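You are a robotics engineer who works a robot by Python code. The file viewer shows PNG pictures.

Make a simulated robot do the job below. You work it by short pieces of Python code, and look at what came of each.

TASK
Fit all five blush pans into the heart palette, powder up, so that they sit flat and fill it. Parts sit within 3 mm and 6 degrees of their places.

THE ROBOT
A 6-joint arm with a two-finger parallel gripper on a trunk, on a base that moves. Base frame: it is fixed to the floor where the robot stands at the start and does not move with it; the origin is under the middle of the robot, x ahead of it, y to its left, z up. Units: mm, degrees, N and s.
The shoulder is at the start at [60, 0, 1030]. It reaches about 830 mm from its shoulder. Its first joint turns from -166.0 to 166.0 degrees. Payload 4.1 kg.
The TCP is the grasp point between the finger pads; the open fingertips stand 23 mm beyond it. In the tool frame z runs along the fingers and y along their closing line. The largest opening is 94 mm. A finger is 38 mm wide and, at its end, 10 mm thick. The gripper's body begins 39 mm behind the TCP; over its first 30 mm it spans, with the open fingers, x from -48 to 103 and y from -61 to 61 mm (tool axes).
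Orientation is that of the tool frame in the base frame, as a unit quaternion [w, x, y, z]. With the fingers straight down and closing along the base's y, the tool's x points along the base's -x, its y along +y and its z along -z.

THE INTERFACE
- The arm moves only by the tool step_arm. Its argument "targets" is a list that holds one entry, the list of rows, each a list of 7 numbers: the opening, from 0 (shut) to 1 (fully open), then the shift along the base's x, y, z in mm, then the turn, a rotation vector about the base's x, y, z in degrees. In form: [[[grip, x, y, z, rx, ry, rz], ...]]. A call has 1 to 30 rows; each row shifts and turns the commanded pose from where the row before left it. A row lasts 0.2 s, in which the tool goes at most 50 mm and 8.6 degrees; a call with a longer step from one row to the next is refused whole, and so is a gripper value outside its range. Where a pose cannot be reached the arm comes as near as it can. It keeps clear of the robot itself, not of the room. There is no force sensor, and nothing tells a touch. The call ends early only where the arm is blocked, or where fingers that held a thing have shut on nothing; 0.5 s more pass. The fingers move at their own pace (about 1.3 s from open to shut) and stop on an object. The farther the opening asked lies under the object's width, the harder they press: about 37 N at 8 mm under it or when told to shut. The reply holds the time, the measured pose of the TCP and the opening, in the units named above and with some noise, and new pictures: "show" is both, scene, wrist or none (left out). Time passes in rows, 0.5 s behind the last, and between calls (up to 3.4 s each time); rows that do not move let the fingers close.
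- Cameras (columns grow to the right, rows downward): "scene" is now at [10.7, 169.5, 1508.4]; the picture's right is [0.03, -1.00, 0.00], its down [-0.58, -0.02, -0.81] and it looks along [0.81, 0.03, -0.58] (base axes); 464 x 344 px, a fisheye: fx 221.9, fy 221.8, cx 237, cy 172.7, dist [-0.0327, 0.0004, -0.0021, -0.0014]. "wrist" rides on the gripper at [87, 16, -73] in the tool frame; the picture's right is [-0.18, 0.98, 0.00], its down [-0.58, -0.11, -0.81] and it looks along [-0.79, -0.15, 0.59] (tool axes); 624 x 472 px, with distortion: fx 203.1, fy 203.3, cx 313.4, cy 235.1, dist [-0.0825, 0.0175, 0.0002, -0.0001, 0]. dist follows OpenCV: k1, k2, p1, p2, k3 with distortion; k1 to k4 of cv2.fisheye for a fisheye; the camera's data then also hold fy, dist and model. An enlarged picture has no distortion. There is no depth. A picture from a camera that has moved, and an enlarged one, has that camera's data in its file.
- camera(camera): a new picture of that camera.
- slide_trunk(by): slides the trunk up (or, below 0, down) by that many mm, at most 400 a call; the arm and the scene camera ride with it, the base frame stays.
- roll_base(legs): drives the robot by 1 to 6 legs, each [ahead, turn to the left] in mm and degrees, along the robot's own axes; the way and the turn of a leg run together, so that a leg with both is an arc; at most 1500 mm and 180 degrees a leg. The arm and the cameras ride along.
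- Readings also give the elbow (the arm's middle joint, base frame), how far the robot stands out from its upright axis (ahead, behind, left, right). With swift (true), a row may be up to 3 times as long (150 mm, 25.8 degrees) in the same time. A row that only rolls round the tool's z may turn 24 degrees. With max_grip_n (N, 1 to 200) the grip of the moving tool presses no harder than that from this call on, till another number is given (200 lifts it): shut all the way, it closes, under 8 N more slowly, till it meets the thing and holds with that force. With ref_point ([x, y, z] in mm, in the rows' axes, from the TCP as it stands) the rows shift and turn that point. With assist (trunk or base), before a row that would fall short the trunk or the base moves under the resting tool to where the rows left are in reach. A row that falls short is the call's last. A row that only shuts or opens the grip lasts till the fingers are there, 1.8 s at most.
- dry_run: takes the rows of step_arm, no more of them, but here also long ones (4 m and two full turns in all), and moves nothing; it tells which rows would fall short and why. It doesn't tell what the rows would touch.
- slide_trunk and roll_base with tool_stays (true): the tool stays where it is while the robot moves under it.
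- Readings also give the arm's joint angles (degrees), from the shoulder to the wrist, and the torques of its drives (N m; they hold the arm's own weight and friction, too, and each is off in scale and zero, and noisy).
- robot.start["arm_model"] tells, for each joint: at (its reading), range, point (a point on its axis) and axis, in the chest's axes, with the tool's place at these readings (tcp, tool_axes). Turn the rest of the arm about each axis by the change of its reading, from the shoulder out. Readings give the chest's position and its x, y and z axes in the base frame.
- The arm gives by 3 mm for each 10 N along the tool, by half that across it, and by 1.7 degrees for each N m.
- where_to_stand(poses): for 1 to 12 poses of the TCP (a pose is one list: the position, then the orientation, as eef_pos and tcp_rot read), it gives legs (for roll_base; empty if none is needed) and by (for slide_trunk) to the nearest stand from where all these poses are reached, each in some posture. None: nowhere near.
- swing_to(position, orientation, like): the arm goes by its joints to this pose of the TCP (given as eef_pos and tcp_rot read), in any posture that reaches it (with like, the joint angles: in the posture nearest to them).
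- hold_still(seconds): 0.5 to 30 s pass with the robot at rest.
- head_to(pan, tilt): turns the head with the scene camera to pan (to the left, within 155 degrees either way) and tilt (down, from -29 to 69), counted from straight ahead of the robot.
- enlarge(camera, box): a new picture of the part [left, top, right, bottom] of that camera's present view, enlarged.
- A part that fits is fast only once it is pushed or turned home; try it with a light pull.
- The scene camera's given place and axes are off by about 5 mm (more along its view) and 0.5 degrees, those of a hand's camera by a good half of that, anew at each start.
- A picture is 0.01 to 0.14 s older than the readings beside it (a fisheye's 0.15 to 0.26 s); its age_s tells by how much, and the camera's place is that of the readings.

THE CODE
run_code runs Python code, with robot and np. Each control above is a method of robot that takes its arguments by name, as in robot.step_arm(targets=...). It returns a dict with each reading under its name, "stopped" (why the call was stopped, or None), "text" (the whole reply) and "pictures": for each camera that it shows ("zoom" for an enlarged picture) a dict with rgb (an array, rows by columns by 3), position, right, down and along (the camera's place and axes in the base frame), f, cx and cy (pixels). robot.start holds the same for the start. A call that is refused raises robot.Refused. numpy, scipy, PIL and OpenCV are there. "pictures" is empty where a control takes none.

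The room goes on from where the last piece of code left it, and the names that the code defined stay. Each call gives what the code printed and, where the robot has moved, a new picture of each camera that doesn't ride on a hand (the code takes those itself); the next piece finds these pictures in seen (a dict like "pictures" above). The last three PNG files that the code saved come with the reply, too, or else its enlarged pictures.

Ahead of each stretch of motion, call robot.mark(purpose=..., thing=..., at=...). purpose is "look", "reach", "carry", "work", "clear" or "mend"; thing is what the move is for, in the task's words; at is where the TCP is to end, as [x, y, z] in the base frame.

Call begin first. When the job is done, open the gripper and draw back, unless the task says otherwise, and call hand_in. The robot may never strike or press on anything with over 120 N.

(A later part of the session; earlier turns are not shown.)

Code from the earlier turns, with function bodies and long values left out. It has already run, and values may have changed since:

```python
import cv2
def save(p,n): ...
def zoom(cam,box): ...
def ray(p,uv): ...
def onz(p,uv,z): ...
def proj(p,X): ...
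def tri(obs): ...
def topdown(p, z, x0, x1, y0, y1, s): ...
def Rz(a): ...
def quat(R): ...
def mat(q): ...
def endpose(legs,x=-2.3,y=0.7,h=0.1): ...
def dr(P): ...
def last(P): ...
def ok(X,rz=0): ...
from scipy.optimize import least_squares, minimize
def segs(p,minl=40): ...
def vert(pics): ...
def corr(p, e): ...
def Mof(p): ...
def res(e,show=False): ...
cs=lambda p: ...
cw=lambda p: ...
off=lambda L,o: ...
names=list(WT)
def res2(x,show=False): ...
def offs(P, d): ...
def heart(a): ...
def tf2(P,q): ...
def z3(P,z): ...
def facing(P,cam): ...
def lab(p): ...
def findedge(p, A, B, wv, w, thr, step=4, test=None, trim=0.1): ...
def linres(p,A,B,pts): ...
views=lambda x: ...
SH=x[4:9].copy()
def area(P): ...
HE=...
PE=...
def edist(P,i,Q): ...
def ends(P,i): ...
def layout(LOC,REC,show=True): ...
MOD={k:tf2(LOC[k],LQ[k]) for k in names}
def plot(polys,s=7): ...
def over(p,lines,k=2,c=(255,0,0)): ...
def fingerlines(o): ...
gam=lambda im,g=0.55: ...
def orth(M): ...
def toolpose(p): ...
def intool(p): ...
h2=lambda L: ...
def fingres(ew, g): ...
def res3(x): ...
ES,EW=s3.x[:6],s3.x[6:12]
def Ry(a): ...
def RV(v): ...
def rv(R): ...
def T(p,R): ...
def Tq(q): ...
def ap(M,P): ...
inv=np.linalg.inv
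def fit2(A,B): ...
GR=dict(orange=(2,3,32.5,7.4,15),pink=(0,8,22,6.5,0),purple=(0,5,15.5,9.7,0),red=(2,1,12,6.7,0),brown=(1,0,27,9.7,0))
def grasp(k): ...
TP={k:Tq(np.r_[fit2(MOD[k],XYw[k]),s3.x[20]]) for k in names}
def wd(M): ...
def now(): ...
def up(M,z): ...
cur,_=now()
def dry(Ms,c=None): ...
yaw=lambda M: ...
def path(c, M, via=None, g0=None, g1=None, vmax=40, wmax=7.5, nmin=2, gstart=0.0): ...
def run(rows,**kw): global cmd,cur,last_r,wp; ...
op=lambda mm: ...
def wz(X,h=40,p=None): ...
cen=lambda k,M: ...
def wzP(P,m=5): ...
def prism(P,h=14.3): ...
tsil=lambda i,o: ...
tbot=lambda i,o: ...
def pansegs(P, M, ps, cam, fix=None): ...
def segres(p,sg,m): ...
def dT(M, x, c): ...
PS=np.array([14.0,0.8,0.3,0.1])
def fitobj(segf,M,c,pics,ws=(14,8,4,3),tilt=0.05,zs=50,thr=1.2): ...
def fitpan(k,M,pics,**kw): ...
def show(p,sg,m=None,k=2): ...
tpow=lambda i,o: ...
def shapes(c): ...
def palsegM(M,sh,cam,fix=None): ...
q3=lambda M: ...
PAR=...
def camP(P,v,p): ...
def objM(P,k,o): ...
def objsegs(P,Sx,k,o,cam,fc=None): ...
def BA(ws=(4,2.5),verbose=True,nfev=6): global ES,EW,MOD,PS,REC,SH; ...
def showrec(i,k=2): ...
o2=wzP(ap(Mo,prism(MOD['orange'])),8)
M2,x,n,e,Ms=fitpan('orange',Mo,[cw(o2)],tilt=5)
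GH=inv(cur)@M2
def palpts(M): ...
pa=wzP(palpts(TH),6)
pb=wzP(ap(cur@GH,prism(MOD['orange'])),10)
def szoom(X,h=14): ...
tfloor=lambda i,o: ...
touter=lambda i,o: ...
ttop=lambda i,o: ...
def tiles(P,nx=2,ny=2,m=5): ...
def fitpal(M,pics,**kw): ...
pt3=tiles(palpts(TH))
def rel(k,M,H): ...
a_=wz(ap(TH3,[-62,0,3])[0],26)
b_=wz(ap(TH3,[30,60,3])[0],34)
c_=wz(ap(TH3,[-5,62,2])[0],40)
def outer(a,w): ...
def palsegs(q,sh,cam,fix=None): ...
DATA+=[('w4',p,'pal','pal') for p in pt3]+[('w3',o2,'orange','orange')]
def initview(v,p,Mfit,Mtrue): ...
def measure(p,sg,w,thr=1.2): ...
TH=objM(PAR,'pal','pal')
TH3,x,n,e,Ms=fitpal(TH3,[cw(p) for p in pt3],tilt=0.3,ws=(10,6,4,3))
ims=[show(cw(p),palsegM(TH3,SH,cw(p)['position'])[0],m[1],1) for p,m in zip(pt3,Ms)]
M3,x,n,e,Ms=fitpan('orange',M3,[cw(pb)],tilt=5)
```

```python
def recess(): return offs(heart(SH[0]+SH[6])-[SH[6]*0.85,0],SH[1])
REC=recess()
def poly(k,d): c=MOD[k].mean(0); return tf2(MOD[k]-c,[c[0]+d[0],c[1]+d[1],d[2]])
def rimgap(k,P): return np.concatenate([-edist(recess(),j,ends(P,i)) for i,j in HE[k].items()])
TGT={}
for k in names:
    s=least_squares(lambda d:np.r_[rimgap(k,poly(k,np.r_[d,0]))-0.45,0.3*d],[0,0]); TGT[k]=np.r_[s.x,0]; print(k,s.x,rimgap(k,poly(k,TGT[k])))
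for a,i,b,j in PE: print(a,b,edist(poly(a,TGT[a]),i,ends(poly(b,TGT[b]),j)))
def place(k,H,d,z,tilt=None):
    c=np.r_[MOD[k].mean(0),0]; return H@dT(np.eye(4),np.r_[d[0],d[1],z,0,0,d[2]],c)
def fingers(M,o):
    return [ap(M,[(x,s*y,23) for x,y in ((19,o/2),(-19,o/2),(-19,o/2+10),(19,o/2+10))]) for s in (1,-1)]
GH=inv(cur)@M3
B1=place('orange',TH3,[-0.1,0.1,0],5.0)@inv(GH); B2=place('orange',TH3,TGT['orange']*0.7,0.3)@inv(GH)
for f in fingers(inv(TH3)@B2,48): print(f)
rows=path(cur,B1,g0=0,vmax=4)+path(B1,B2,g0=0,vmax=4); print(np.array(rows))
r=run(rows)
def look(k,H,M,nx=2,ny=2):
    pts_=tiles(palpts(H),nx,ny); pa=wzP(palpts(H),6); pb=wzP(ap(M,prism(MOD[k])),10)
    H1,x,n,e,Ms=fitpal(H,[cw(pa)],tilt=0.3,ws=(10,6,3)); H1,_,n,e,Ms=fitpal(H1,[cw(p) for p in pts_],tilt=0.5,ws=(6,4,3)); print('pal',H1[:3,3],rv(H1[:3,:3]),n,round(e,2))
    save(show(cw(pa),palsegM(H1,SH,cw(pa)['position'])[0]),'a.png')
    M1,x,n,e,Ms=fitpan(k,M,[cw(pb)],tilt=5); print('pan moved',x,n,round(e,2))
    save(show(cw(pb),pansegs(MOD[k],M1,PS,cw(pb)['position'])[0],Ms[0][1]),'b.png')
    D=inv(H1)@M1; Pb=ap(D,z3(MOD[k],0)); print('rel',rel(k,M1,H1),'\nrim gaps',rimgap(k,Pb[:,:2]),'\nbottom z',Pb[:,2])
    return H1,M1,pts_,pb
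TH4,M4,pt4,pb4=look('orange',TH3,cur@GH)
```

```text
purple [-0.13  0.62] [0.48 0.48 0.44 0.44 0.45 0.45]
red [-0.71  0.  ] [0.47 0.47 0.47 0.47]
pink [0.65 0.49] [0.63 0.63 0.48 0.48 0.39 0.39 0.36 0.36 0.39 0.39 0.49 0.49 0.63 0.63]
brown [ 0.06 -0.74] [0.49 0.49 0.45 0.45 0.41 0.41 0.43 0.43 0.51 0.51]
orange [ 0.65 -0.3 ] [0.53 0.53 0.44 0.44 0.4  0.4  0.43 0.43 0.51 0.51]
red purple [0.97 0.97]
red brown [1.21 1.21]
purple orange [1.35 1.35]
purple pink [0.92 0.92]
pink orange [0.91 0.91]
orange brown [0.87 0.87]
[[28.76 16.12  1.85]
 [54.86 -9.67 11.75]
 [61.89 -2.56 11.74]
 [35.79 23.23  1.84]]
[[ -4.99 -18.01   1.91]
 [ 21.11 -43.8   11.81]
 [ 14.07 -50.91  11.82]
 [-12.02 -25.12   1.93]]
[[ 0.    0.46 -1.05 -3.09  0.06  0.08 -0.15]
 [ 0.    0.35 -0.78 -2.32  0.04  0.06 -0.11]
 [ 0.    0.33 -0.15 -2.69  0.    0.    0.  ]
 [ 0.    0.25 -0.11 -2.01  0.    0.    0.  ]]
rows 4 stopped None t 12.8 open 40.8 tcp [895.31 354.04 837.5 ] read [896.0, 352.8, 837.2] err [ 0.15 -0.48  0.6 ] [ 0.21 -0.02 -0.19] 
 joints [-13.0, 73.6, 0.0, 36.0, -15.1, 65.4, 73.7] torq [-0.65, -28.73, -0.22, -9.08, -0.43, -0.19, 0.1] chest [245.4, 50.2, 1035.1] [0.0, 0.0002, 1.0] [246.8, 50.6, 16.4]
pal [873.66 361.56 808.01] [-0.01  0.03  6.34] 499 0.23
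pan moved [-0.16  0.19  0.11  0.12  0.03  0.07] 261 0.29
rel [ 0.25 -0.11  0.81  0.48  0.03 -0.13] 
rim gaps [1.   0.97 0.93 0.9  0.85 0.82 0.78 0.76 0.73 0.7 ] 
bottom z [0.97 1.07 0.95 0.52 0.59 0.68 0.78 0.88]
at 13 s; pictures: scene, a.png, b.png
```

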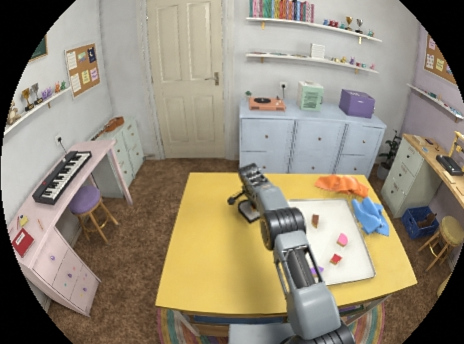

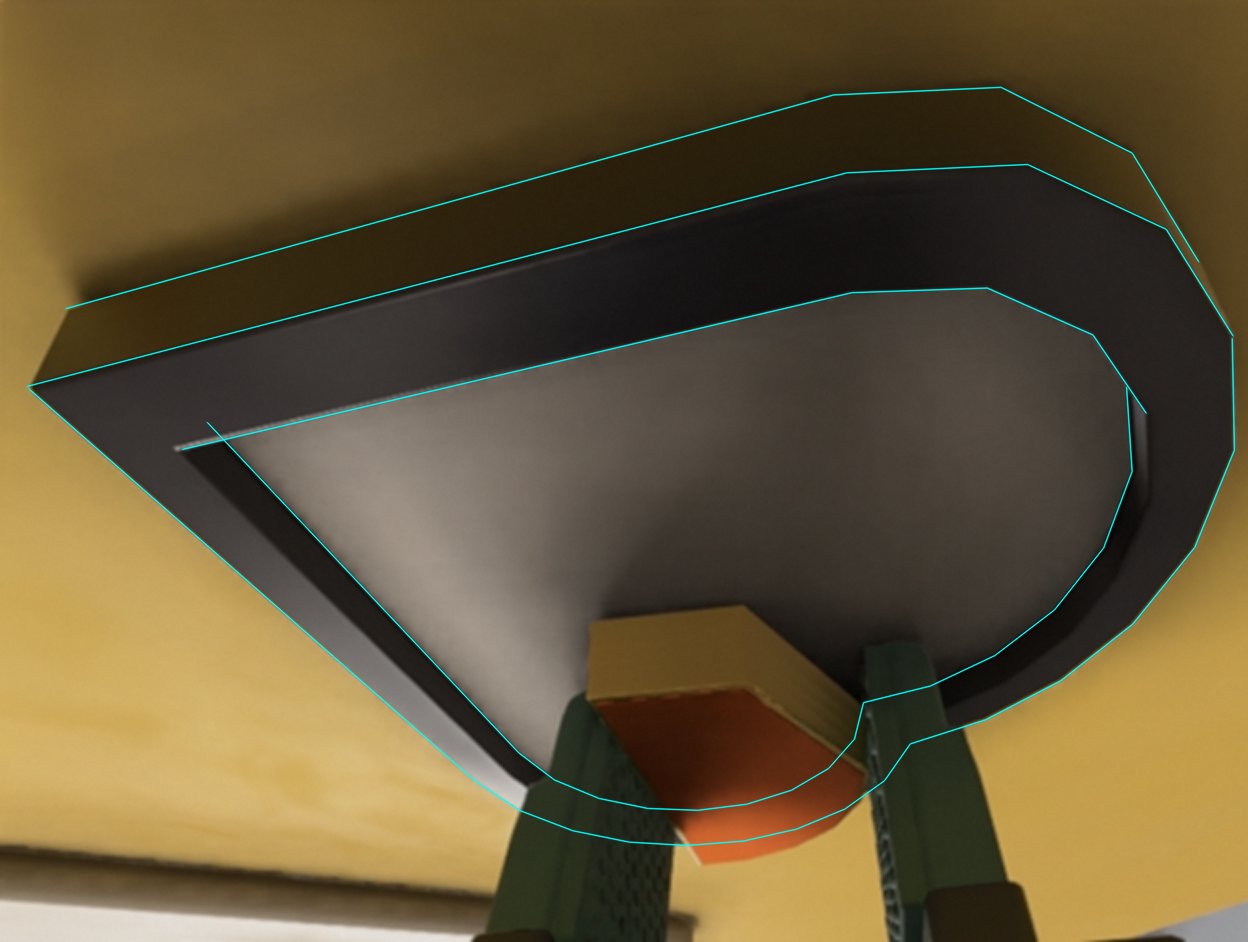

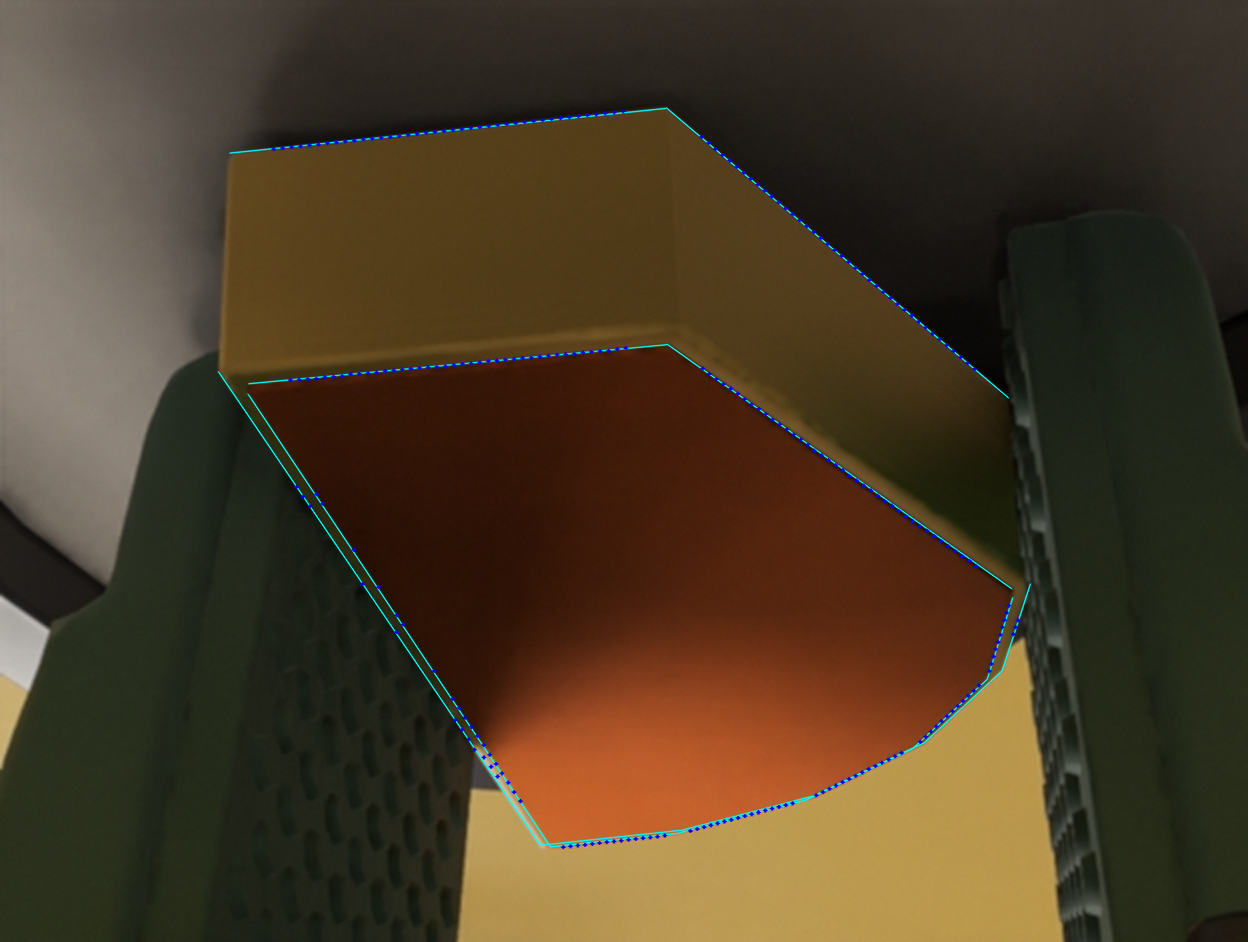

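```python
GH=inv(cur)@M4; B=place('orange',TH4,TGT['orange']*1.1,0.0)@inv(GH)
d=place('orange',TH4,TGT['orange']*1.1,0.0); dd=cen('orange',d)-cen('orange',M4); print(dd)
r=run([[0]+list(map(float,dd))+[0,0,0]])
robot.mark(purpose='clear',thing='orange blush pan',at=[float(v) for v in cur[:3,3]+[0,0,25]])
r=run([[op(49)]+[0]*6])
TH5,M5,pt5,pb5=look('orange',TH4,d)
PL={'orange':inv(TH5)@M5}
```

```text
[ 0.48 -0.11 -0.81]
rows 1 stopped None t 13.2 open 40.8 tcp [896.3  353.99 838.11] read [896.9, 354.0, 838.3] err [ 0.65 -0.43  2.01] [ 0.17  0.1  -0.13] 
 joints [-13.0, 74.1, 0.0, 35.2, -15.1, 65.8, 73.6] torq [-0.45, -29.22, 0.05, -9.42, -0.33, -0.35, 0.06] chest [245.3, 50.1, 1035.1] [0.0, 0.0001, 1.0] [246.8, 50.6, 16.4]
rows 1 stopped None t 14.0 open 48.8 tcp [896.3  354.09 838.11] read [896.9, 354.0, 838.4] err [ 0.65 -0.33  2.01] [ 0.17  0.1  -0.13] 
 joints [-13.0, 74.0, 0.0, 35.2, -15.1, 65.8, 73.6] torq [-0.44, -28.55, -0.35, -8.82, -0.3, -0.06, -0.01] chest [245.3, 50.1, 1035.1] [0.0, 0.0001, 1.0] [246.8, 50.6, 16.4]
pal [874.07 361.28 808.78] [-0.02  0.12  6.4 ] 487 0.2
pan moved [ 0.48  0.06  0.49  0.38 -0.1  -0.15] 311 0.26
rel [ 0.82  0.01 -0.23  0.38 -0.24 -0.22] 
rim gaps [0.72 0.67 0.49 0.44 0.31 0.27 0.21 0.17 0.2  0.15] 
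bottom z [-0.06 -0.14 -0.32 -0.44 -0.34 -0.25 -0.16 -0.1 ]
at 14 s; pictures: scene, a.png, b.png
```

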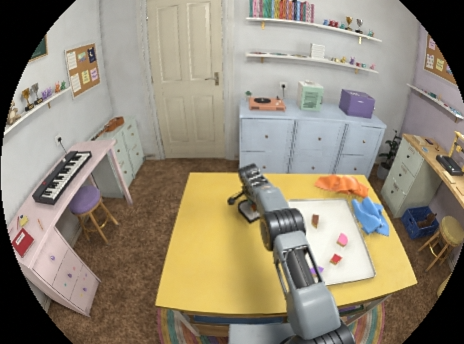

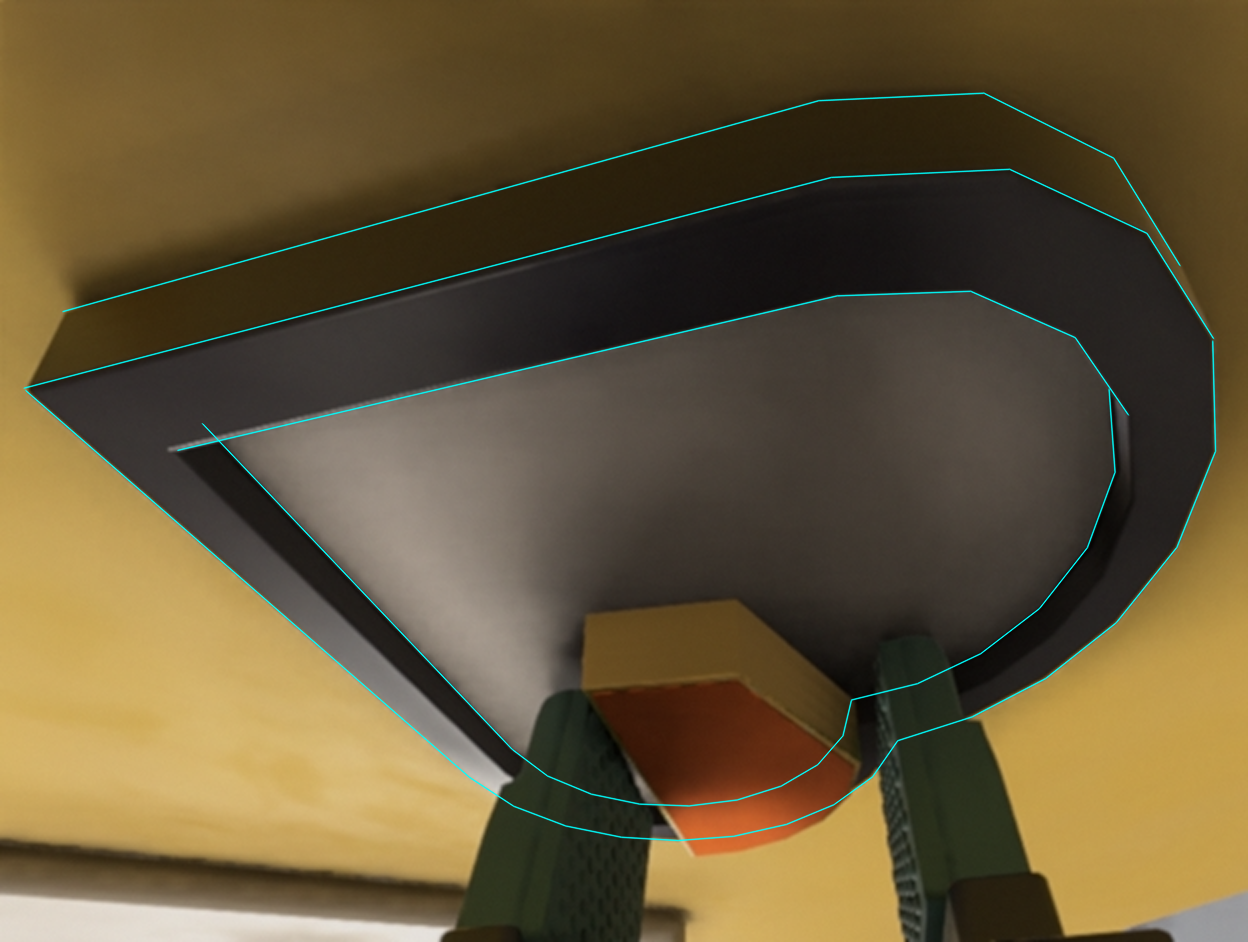

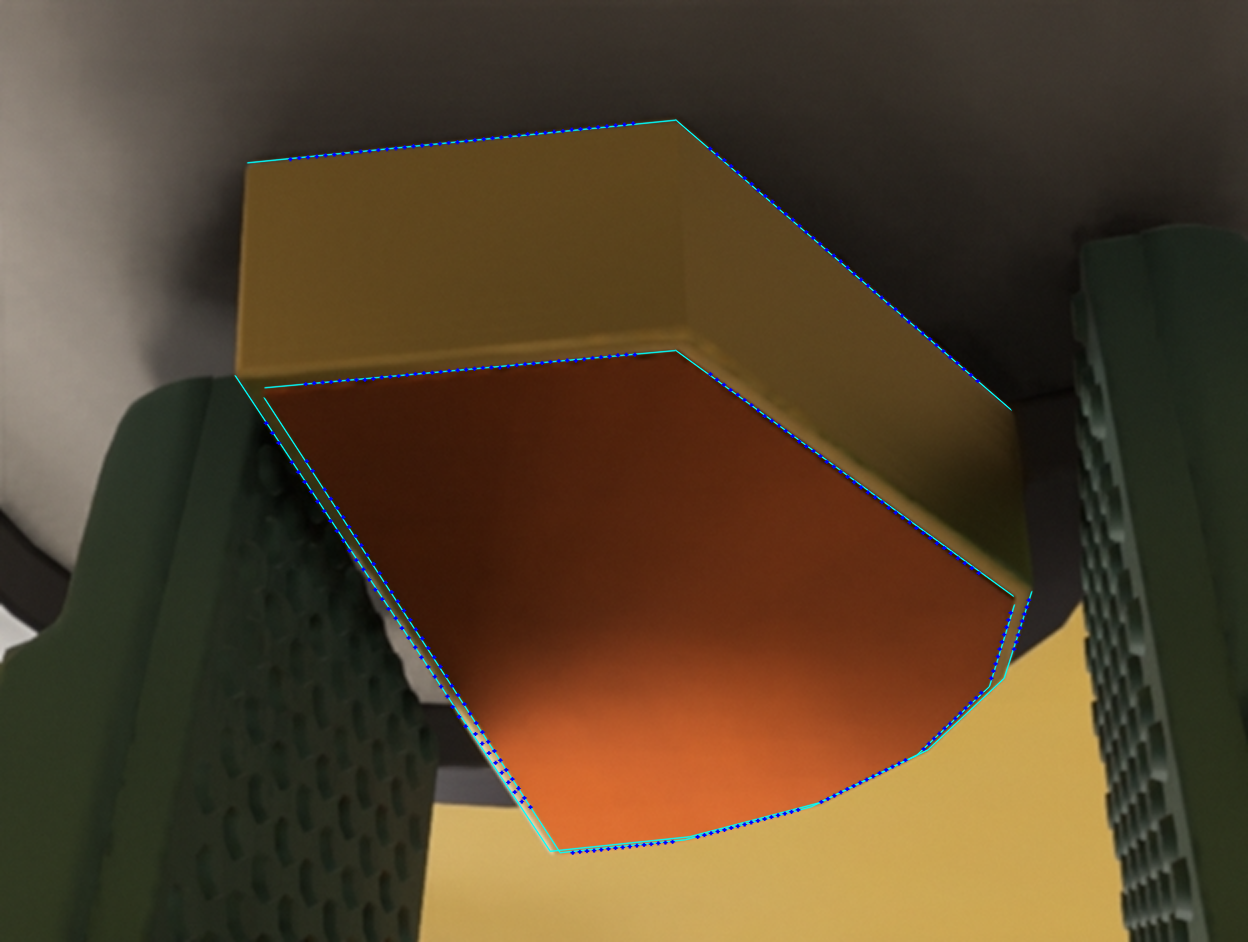

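```python
GR['pink']=(0,8,20.5,7.0,10)
for k in names: TP[k]=objM(PAR,k,k)
G,w=grasp('pink'); A=TP['pink']@G
def tilted(k,H,d,z,beta):
    P=MOD[k]; t=(P[8]-P[0])/np.linalg.norm(P[8]-P[0])
    return place(k,H,d,z)@dT(np.eye(4),np.r_[0,0,0,-beta*t,0],np.r_[P[0],0])
B=tilted('pink',TH,TGT['pink'],0,5)@G; print(w,wd(A),wd(B),dry([up(cur,30),up(A,30),A,up(A,50),up(B,50),B]))
for f in fingers(inv(TH)@B,50): print(f)
def goto_pre(k,o0,h=28,extra=16):
    G,w=grasp(k); A=TP[k]@G; Ah=up(A,h)
    rows=path(cur,Ah,via=[cur[:3,3]+[0,0,55],cur[:3,3]+[0,0,75],Ah[:3,3]+[0,0,45]],g0=op(o0),g1=op(w+extra),gstart=0.1)
    t=robot.dry_run(targets=[rows])['text']; print(t,np.array(rows[:2])); assert 'every' in t
    robot.mark(purpose='reach',thing=k+' blush pan',at=[float(v) for v in A[:3,3]])
    run(rows)
    p=wzP(ap(TP[k],prism(MOD[k])),9); M,x,n,e,Ms=fitpan(k,TP[k],[cw(p)],ws=(20,12,6,3),tilt=0.2); print(x,n,e)
    save(show(cw(p),pansegs(MOD[k],M,PS,cw(p)['position'])[0],Ms[0][1]),'a.png')
    return M,p
Mp,pk1=goto_pre('pink',49)
sp=szoom(TH[:3,3],20); save(cv2.resize(sp['rgb'],None,fx=2,fy=2,interpolation=cv2.INTER_CUBIC),'b.png')
```

```text
42.80632128871229 466.3625284673566 634.5590989257706 every row is in reach
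[[ 2.7  12.61  3.37]
 [ 6.87 49.8   9.95]
 [-3.01 51.07  9.08]
 [-7.19 13.87  2.5 ]]
[[52.1   6.29  7.73]
 [56.28 43.49 14.3 ]
 [66.16 42.22 15.18]
 [61.98  5.03  8.6 ]]
every row is in reach [[  0.52  -0.07  -0.29  12.     0.     0.     0.01]
 [  0.52  -2.61 -10.56  23.91   0.06   0.11   0.49]]
rows 14 stopped None t 17.2 open 58.9 tcp [799.96 -39.39 856.81] read [799.9, -39.6, 858.0] err [ 1.84  1.28 -2.2 ] [ 0.07 -0.31  0.04] 
 joints [28.2, 38.4, 0.0, 99.3, -2.8, 31.9, 10.6] torq [-0.62, -21.13, -0.39, -6.61, -0.15, -0.22, 0.07] chest [245.4, 50.0, 1035.1] [0.0, -0.0001, 1.0] [246.8, 50.6, 16.4]
[ 0.62  0.44 -1.05  0.4  -0.05  0.01] 359 0.20096160211098812
at 17 s; pictures: scene, a.png, b.png
```

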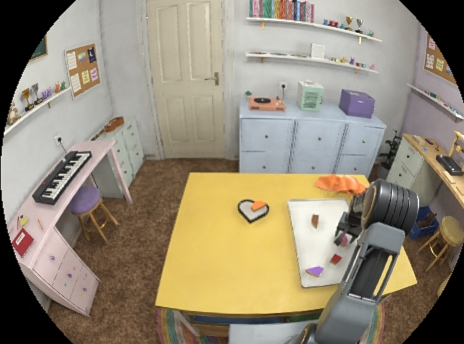

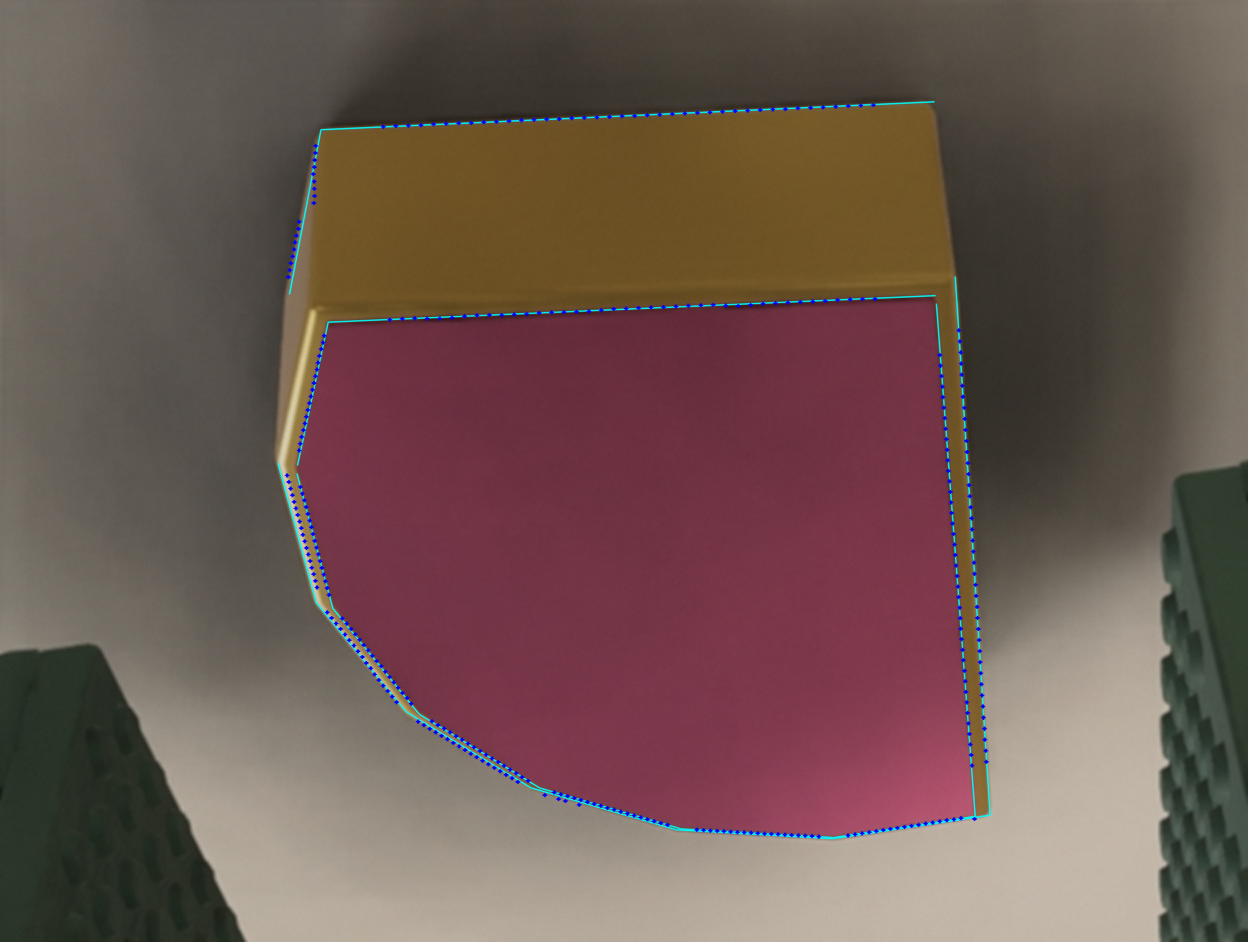

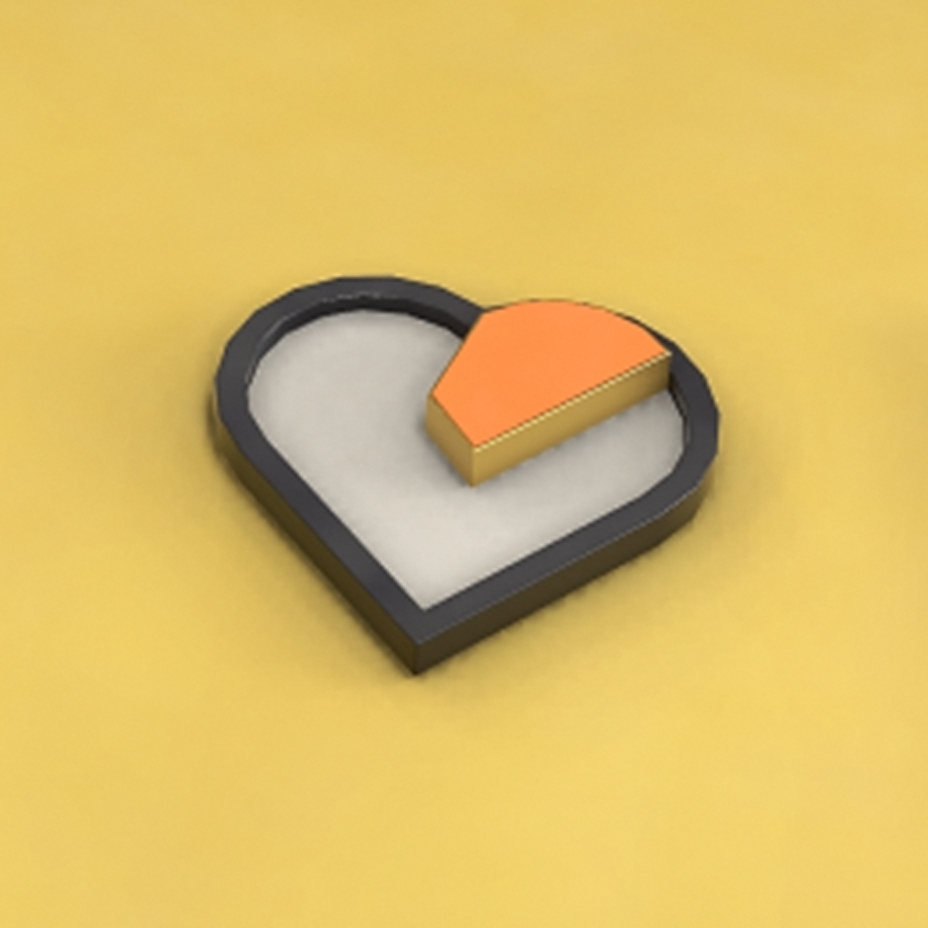

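```python
def pick(k,M,extra=16,F=15):
    G,w=grasp(k); A=M@G; o=op(w+extra)
    run(path(cur,A,g0=o,vmax=16)+[[o]+[0]*6,[0]*7],max_grip_n=F)
    p=wzP(ap(M,prism(MOD[k])),9); M2,x,n,e,Ms=fitpan(k,M,[cw(p)],tilt=5,ws=(20,12,6,3)); print('w',w,x,n,e)
    save(show(cw(p),pansegs(MOD[k],M2,PS,cw(p)['position'])[0],Ms[0][1]),'a.png')
    GH=inv(cur)@M2; print('grasp off',inv(GH)[:3,3]-G[:3,3],rv(inv(GH)[:3,:3]@G[:3,:3].T)); print(np.hstack(fingers(inv(GH),w)))
    return GH,p
GH,pk2=pick('pink',Mp)
```

```text
rows 4 stopped None t 19.4 open 42.0 tcp [798.82 -42.21 833.95] read [799.0, -42.3, 834.7] err [ 1.28 -0.22 -0.27] [-0.12 -0.1   0.17] 
 joints [28.6, 41.6, 0.0, 98.6, -2.5, 30.2, 10.1] torq [-0.52, -21.63, -0.06, -6.58, 0.0, -0.13, -0.03] chest [245.4, 50.0, 1035.1] [0.0, 0.0, 1.0] [246.8, 50.6, 16.4]
w 42.80632128871229 [-0.98 -1.66  1.37 -0.04 -0.02  0.09] 263 0.12899926668141504
grasp off [-0.26  0.38  0.57] [-0.19 -0.21  0.03]
[[ 5.76 11.91  4.23 48.23  6.5   4.4 ]
 [10.46 49.05 10.72 52.93 43.65 10.89]
 [ 0.54 50.31 10.68 62.85 42.38 10.93]
 [-4.16 13.17  4.19 58.15  5.24  4.44]]
at 19 s; pictures: scene, a.png
```

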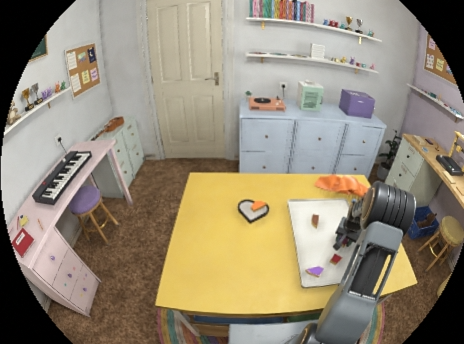

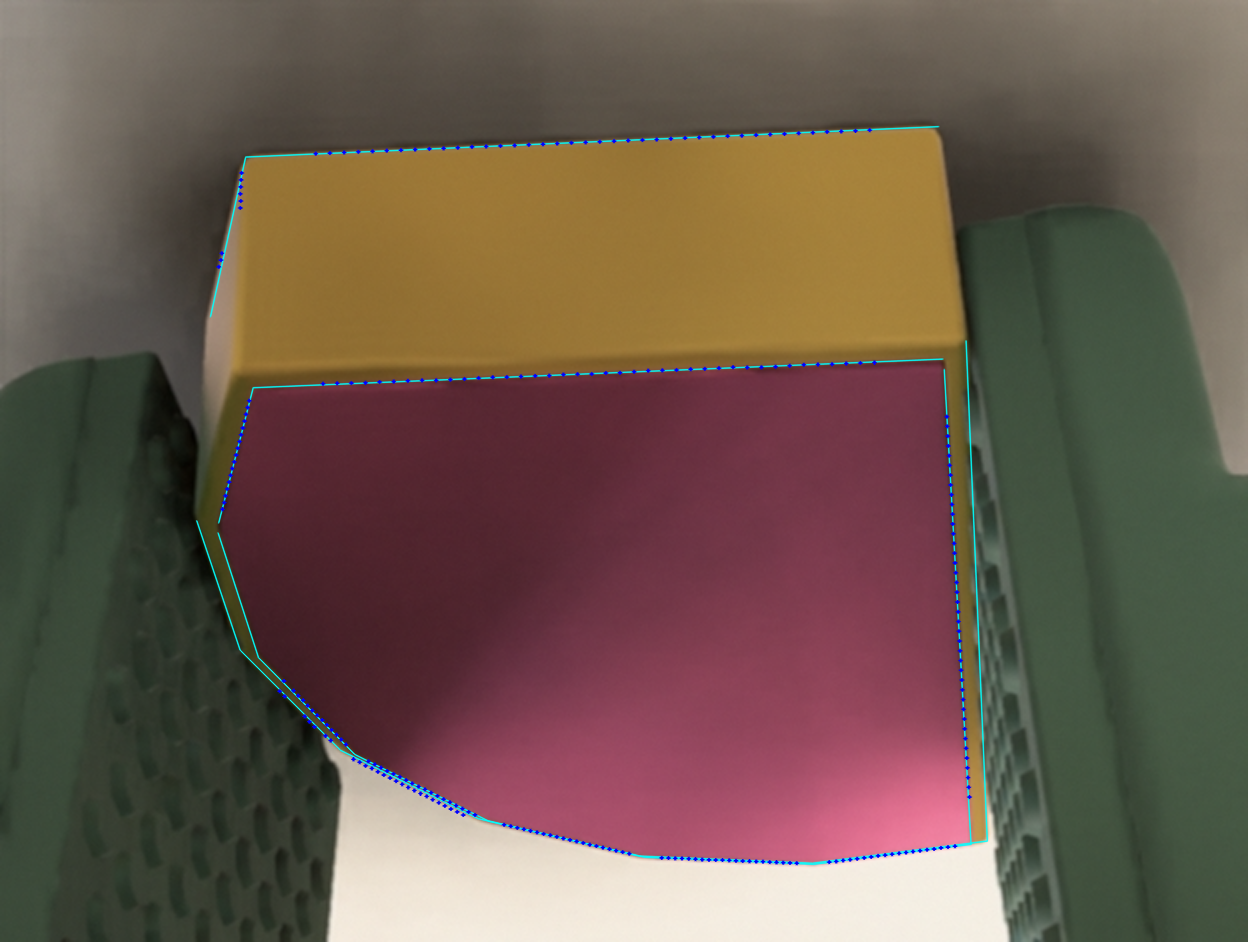

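```python
THc=T(TH5[:3,3]-[0,0,0.3],Rz(6.4))
def samples(c,rows):
    out=[]
    for w in rows:
        for j in range(5): c=T(c[:3,3]+np.array(w[1:4])/5,RV(np.array(w[4:])/5)@c[:3,:3]); out.append(c)
    return out
def dense(P): return np.vstack([P+(np.roll(P,-1,0)-P)*s for s in np.linspace(0,0.9,10)])
def clearance(k,GH,rows,H,w):
    best={}
    for c in samples(cur,rows):
        D=inv(H)@c; X=np.vstack([dense(ap(D@GH,z3(MOD[k],0)))]+[dense(f) for f in fingers(D,w)])
        if X[:,2].min()>30 or np.linalg.norm(X[:,:2],axis=1).min()>100: continue
        for o,M in PL.items():
            Q=ap(M,z3(MOD[o],0))[:,:2]; d=np.max([edist(Q,i,X[:,:2]) for i in range(len(Q))]+[X[:,2]-14.8],axis=0).min(); best[o]=round(float(min(best.get(o,99),d)),1)
    return best
def carry(k,GH,Mh,Mend):
    Bh=Mh@inv(GH)
    rows=path(cur,Bh,via=[cur[:3,3]+[0,0,70],cur[:3,3]+[0,0,80],Bh[:3,3]+[0,0,70],Bh[:3,3]+[0,0,50]],g0=0)
    t=robot.dry_run(targets=[rows])['text']; cl=clearance(k,GH,rows,THc,grasp(k)[1]); print(t,cl); assert 'every' in t and min(cl.values())>3.5
    robot.mark(purpose='carry',thing=k+' blush pan',at=[float(v) for v in (Mend@inv(GH))[:3,3]])
    run(rows)
carry('pink',GH,tilted('pink',THc,[1,5.5,0],11,5),tilted('pink',THc,TGT['pink'],0,5))
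TH6,M6,pt6,pb6=look('pink',THc,cur@GH)
def placed(H,keys=None):
    out={};ims=[]
    for o in (keys or PL):
        M=H@PL[o]; p=wzP(ap(M,prism(MOD[o])),8); M1,x,n,e,Ms=fitpan(o,M,[cw(p)],tilt=3,ws=(8,5,3)); print(o,rel(o,M1,H),n,round(e,2)); out[o]=(M1,p)
        ims.append(show(cw(p),pansegs(MOD[o],M1,PS,cw(p)['position'])[0],Ms[0][1],1))
    if len(ims)%2: ims.append(ims[0]*0)
    save(np.vstack([np.hstack(ims[i:i+2]) for i in range(0,len(ims),2)]),'c.png'); return out
N6=placed(TH6)
```

```text
every row is in reach {'orange': 5.1}
rows 18 stopped None t 23.4 open 42.0 tcp [895.28 395.26 852.84] read [895.5, 396.2, 853.1] err [-1.1   1.19  1.15] [ 0.06 -0.17 -0.12] 
 joints [-10.8, 77.7, 0.0, 25.0, 6.7, 68.1, -64.0] torq [-0.65, -29.64, -0.1, -8.69, 0.14, -0.29, 0.09] chest [245.3, 50.1, 1035.1] [0.0, 0.0001, 1.0] [246.8, 50.6, 16.4]
pal [872.29 361.72 808.03] [-0.13 -0.08  6.37] 368 0.11
pan moved [-0.03 -0.05  0.   -0.01  0.01  0.07] 280 0.2
rel [ 0.46  6.41 15.14 -0.58 -4.95 -0.2 ] 
rim gaps [ 4.29  4.26  2.32  2.28  0.17  0.12 -1.9  -1.97 -3.64 -3.71 -4.82 -4.88 -5.29 -5.33] 
bottom z [12.9  15.98 16.48 16.64 16.43 15.87 15.03 14.02 12.96]
orange [ 0.86  0.02 -0.27  0.54  0.54  0.09] 393 0.23
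at 23 s; pictures: scene, a.png, b.png, c.png
```

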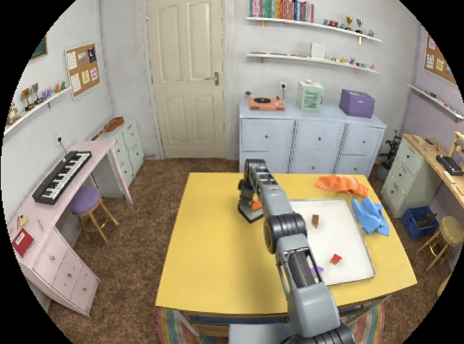

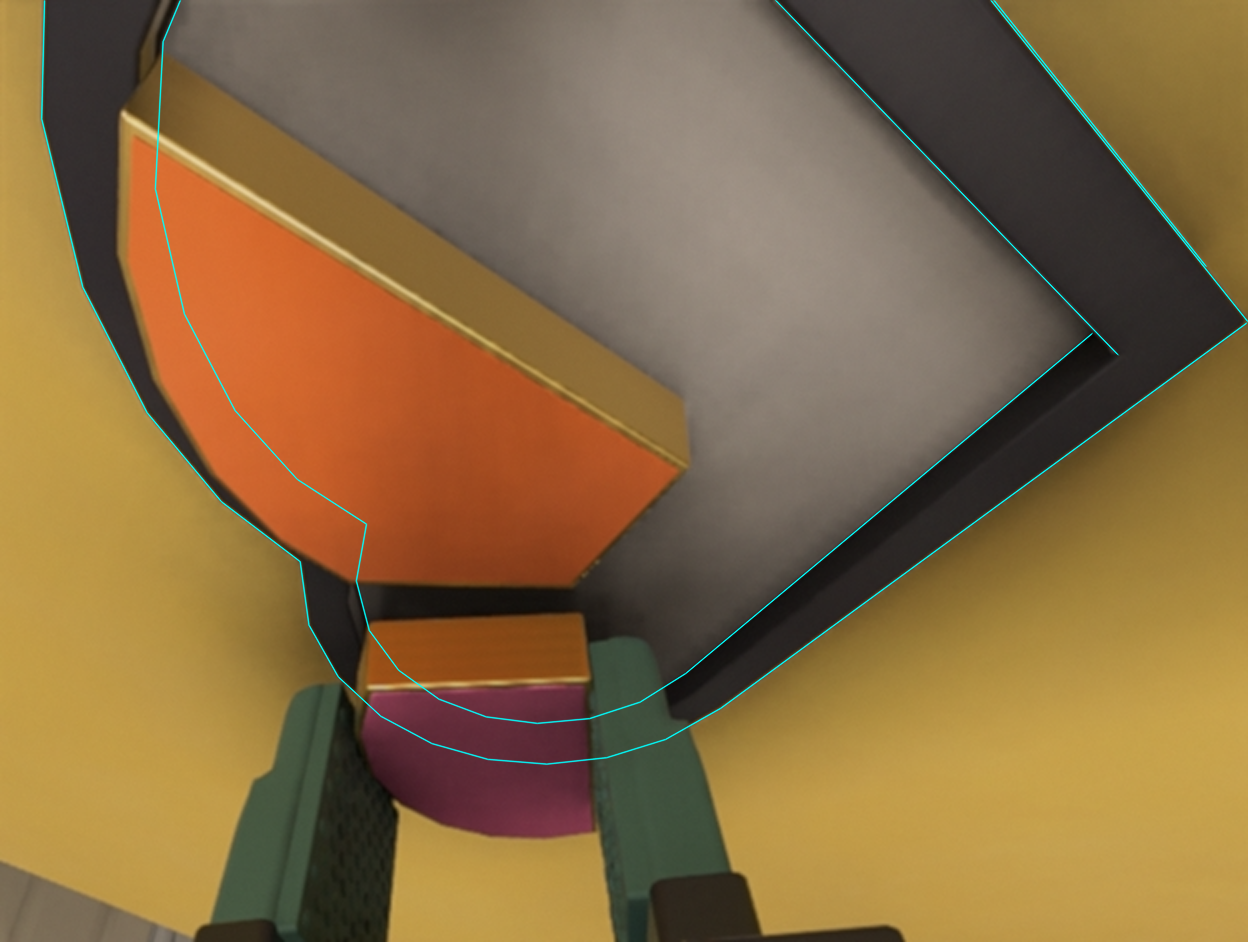

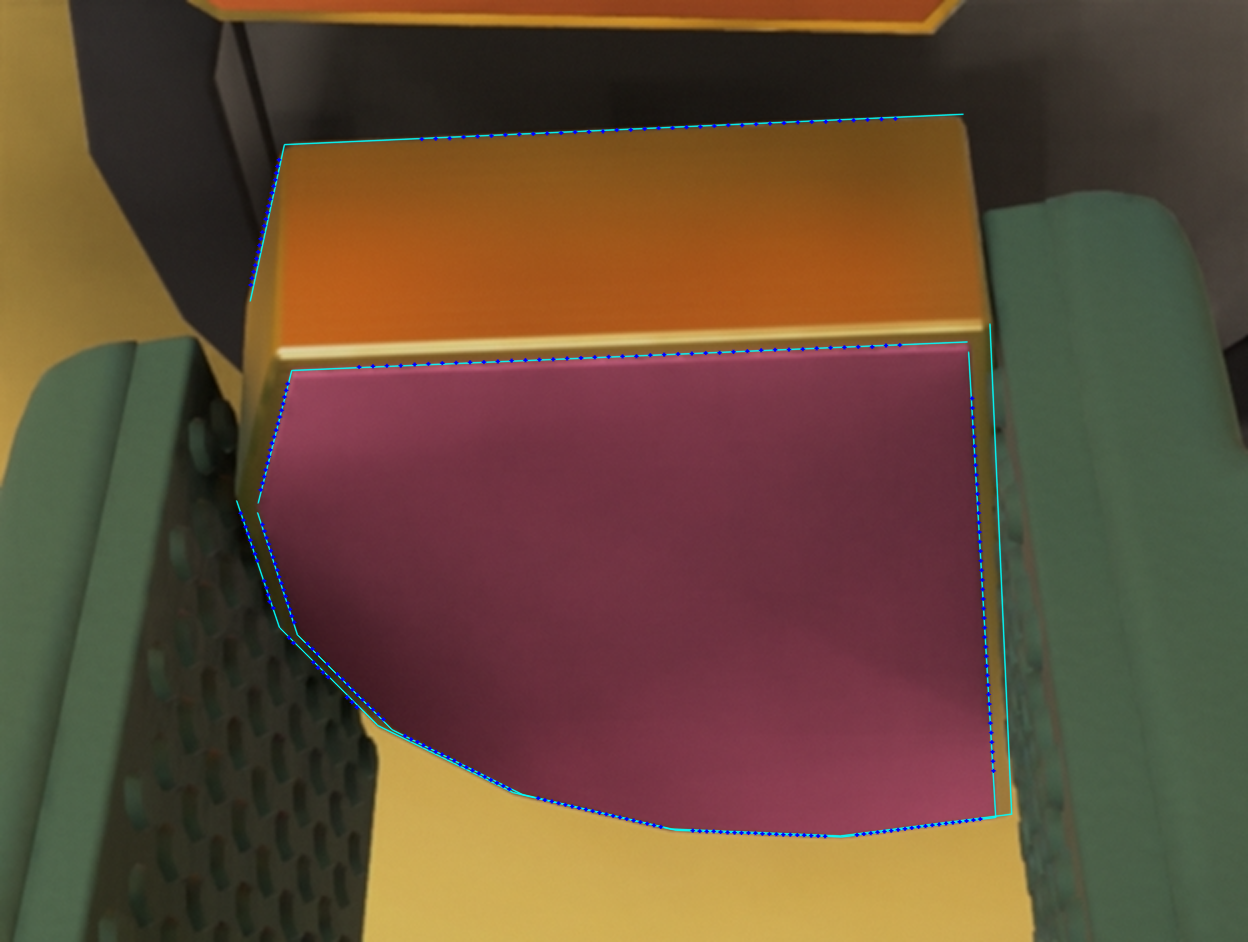

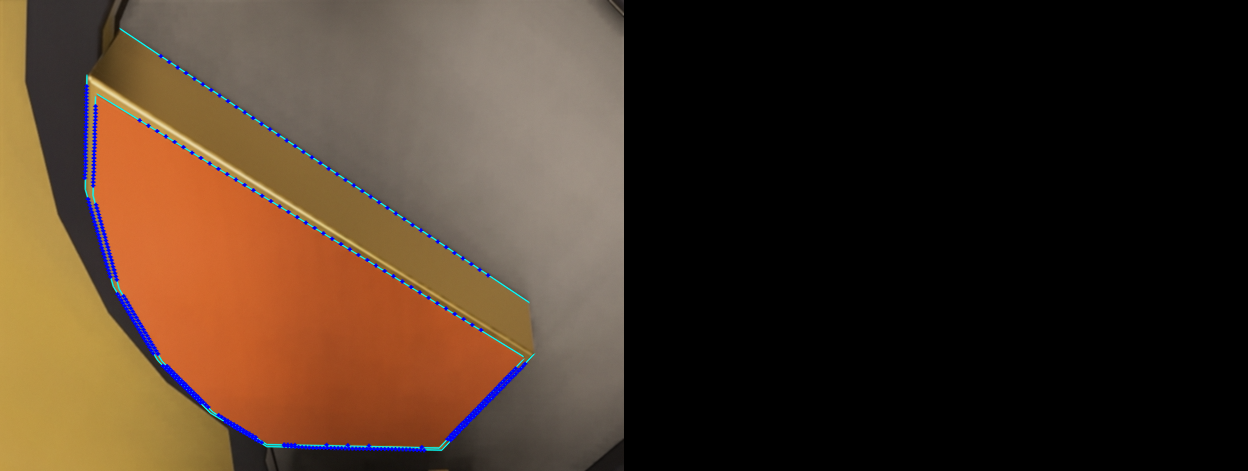

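```python
GH=inv(cur)@M6
B=tilted('pink',TH6,[0.5,0.65,0],6.8,5)@inv(GH)
r=run(path(cur,B,g0=0,vmax=5))
TH7,M7,pt7,pb7=look('pink',TH6,cur@GH); N7=placed(TH7)
def gaps(k,M,H,N):
    for a,i,b,j in PE:
        if k in (a,b):
            o=b if a==k else a
            if o not in N: continue
            ik,io=(i,j) if a==k else (j,i)
            Q=ap(inv(H)@N[o][0],z3(MOD[o],14))[:,:2]; print(o,'gap bottom',edist(Q,io,ends(ap(inv(H)@M,z3(MOD[k],0))[:,:2],ik)),'top',edist(Q,io,ends(ap(inv(H)@M,z3(MOD[k],14))[:,:2],ik)))
gaps('pink',M7,TH7,N7)
```

```text
rows 2 stopped None t 24.1 open 42.0 tcp [897.11 389.49 846.9 ] read [897.0, 389.1, 847.2] err [0.12 1.14 1.3 ] [ 0.18 -0.04 -0.41] 
 joints [-10.3, 76.3, 0.0, 28.7, 6.9, 65.8, -64.9] torq [-0.23, -29.17, -0.01, -9.03, 0.12, -0.18, 0.01] chest [245.4, 50.1, 1035.1] [0.0001, 0.0, 1.0] [246.8, 50.6, 16.4]
pal [873.35 362.76 807.98] [-0.06  0.09  6.38] 407 0.19
pan moved [-0.01 -0.15  0.08 -0.05  0.01 -0.07] 217 0.1
rel [ 0.38 -0.56  9.36 -0.65 -4.99 -0.37] 
rim gaps [0.43 0.37 0.65 0.58 0.9  0.81 1.13 1.03 1.34 1.24 1.51 1.41 1.63 1.55] 
bottom z [ 7.12 10.23 10.73 10.88 10.65 10.07  9.22  8.2   7.12]
orange [ 0.59 -0.71 -0.25  0.5   0.41 -0.24] 337 0.26
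orange gap bottom [0.33 0.23] top [0.15 0.05]
at 24 s; pictures: scene, a.png, b.png, c.png
```

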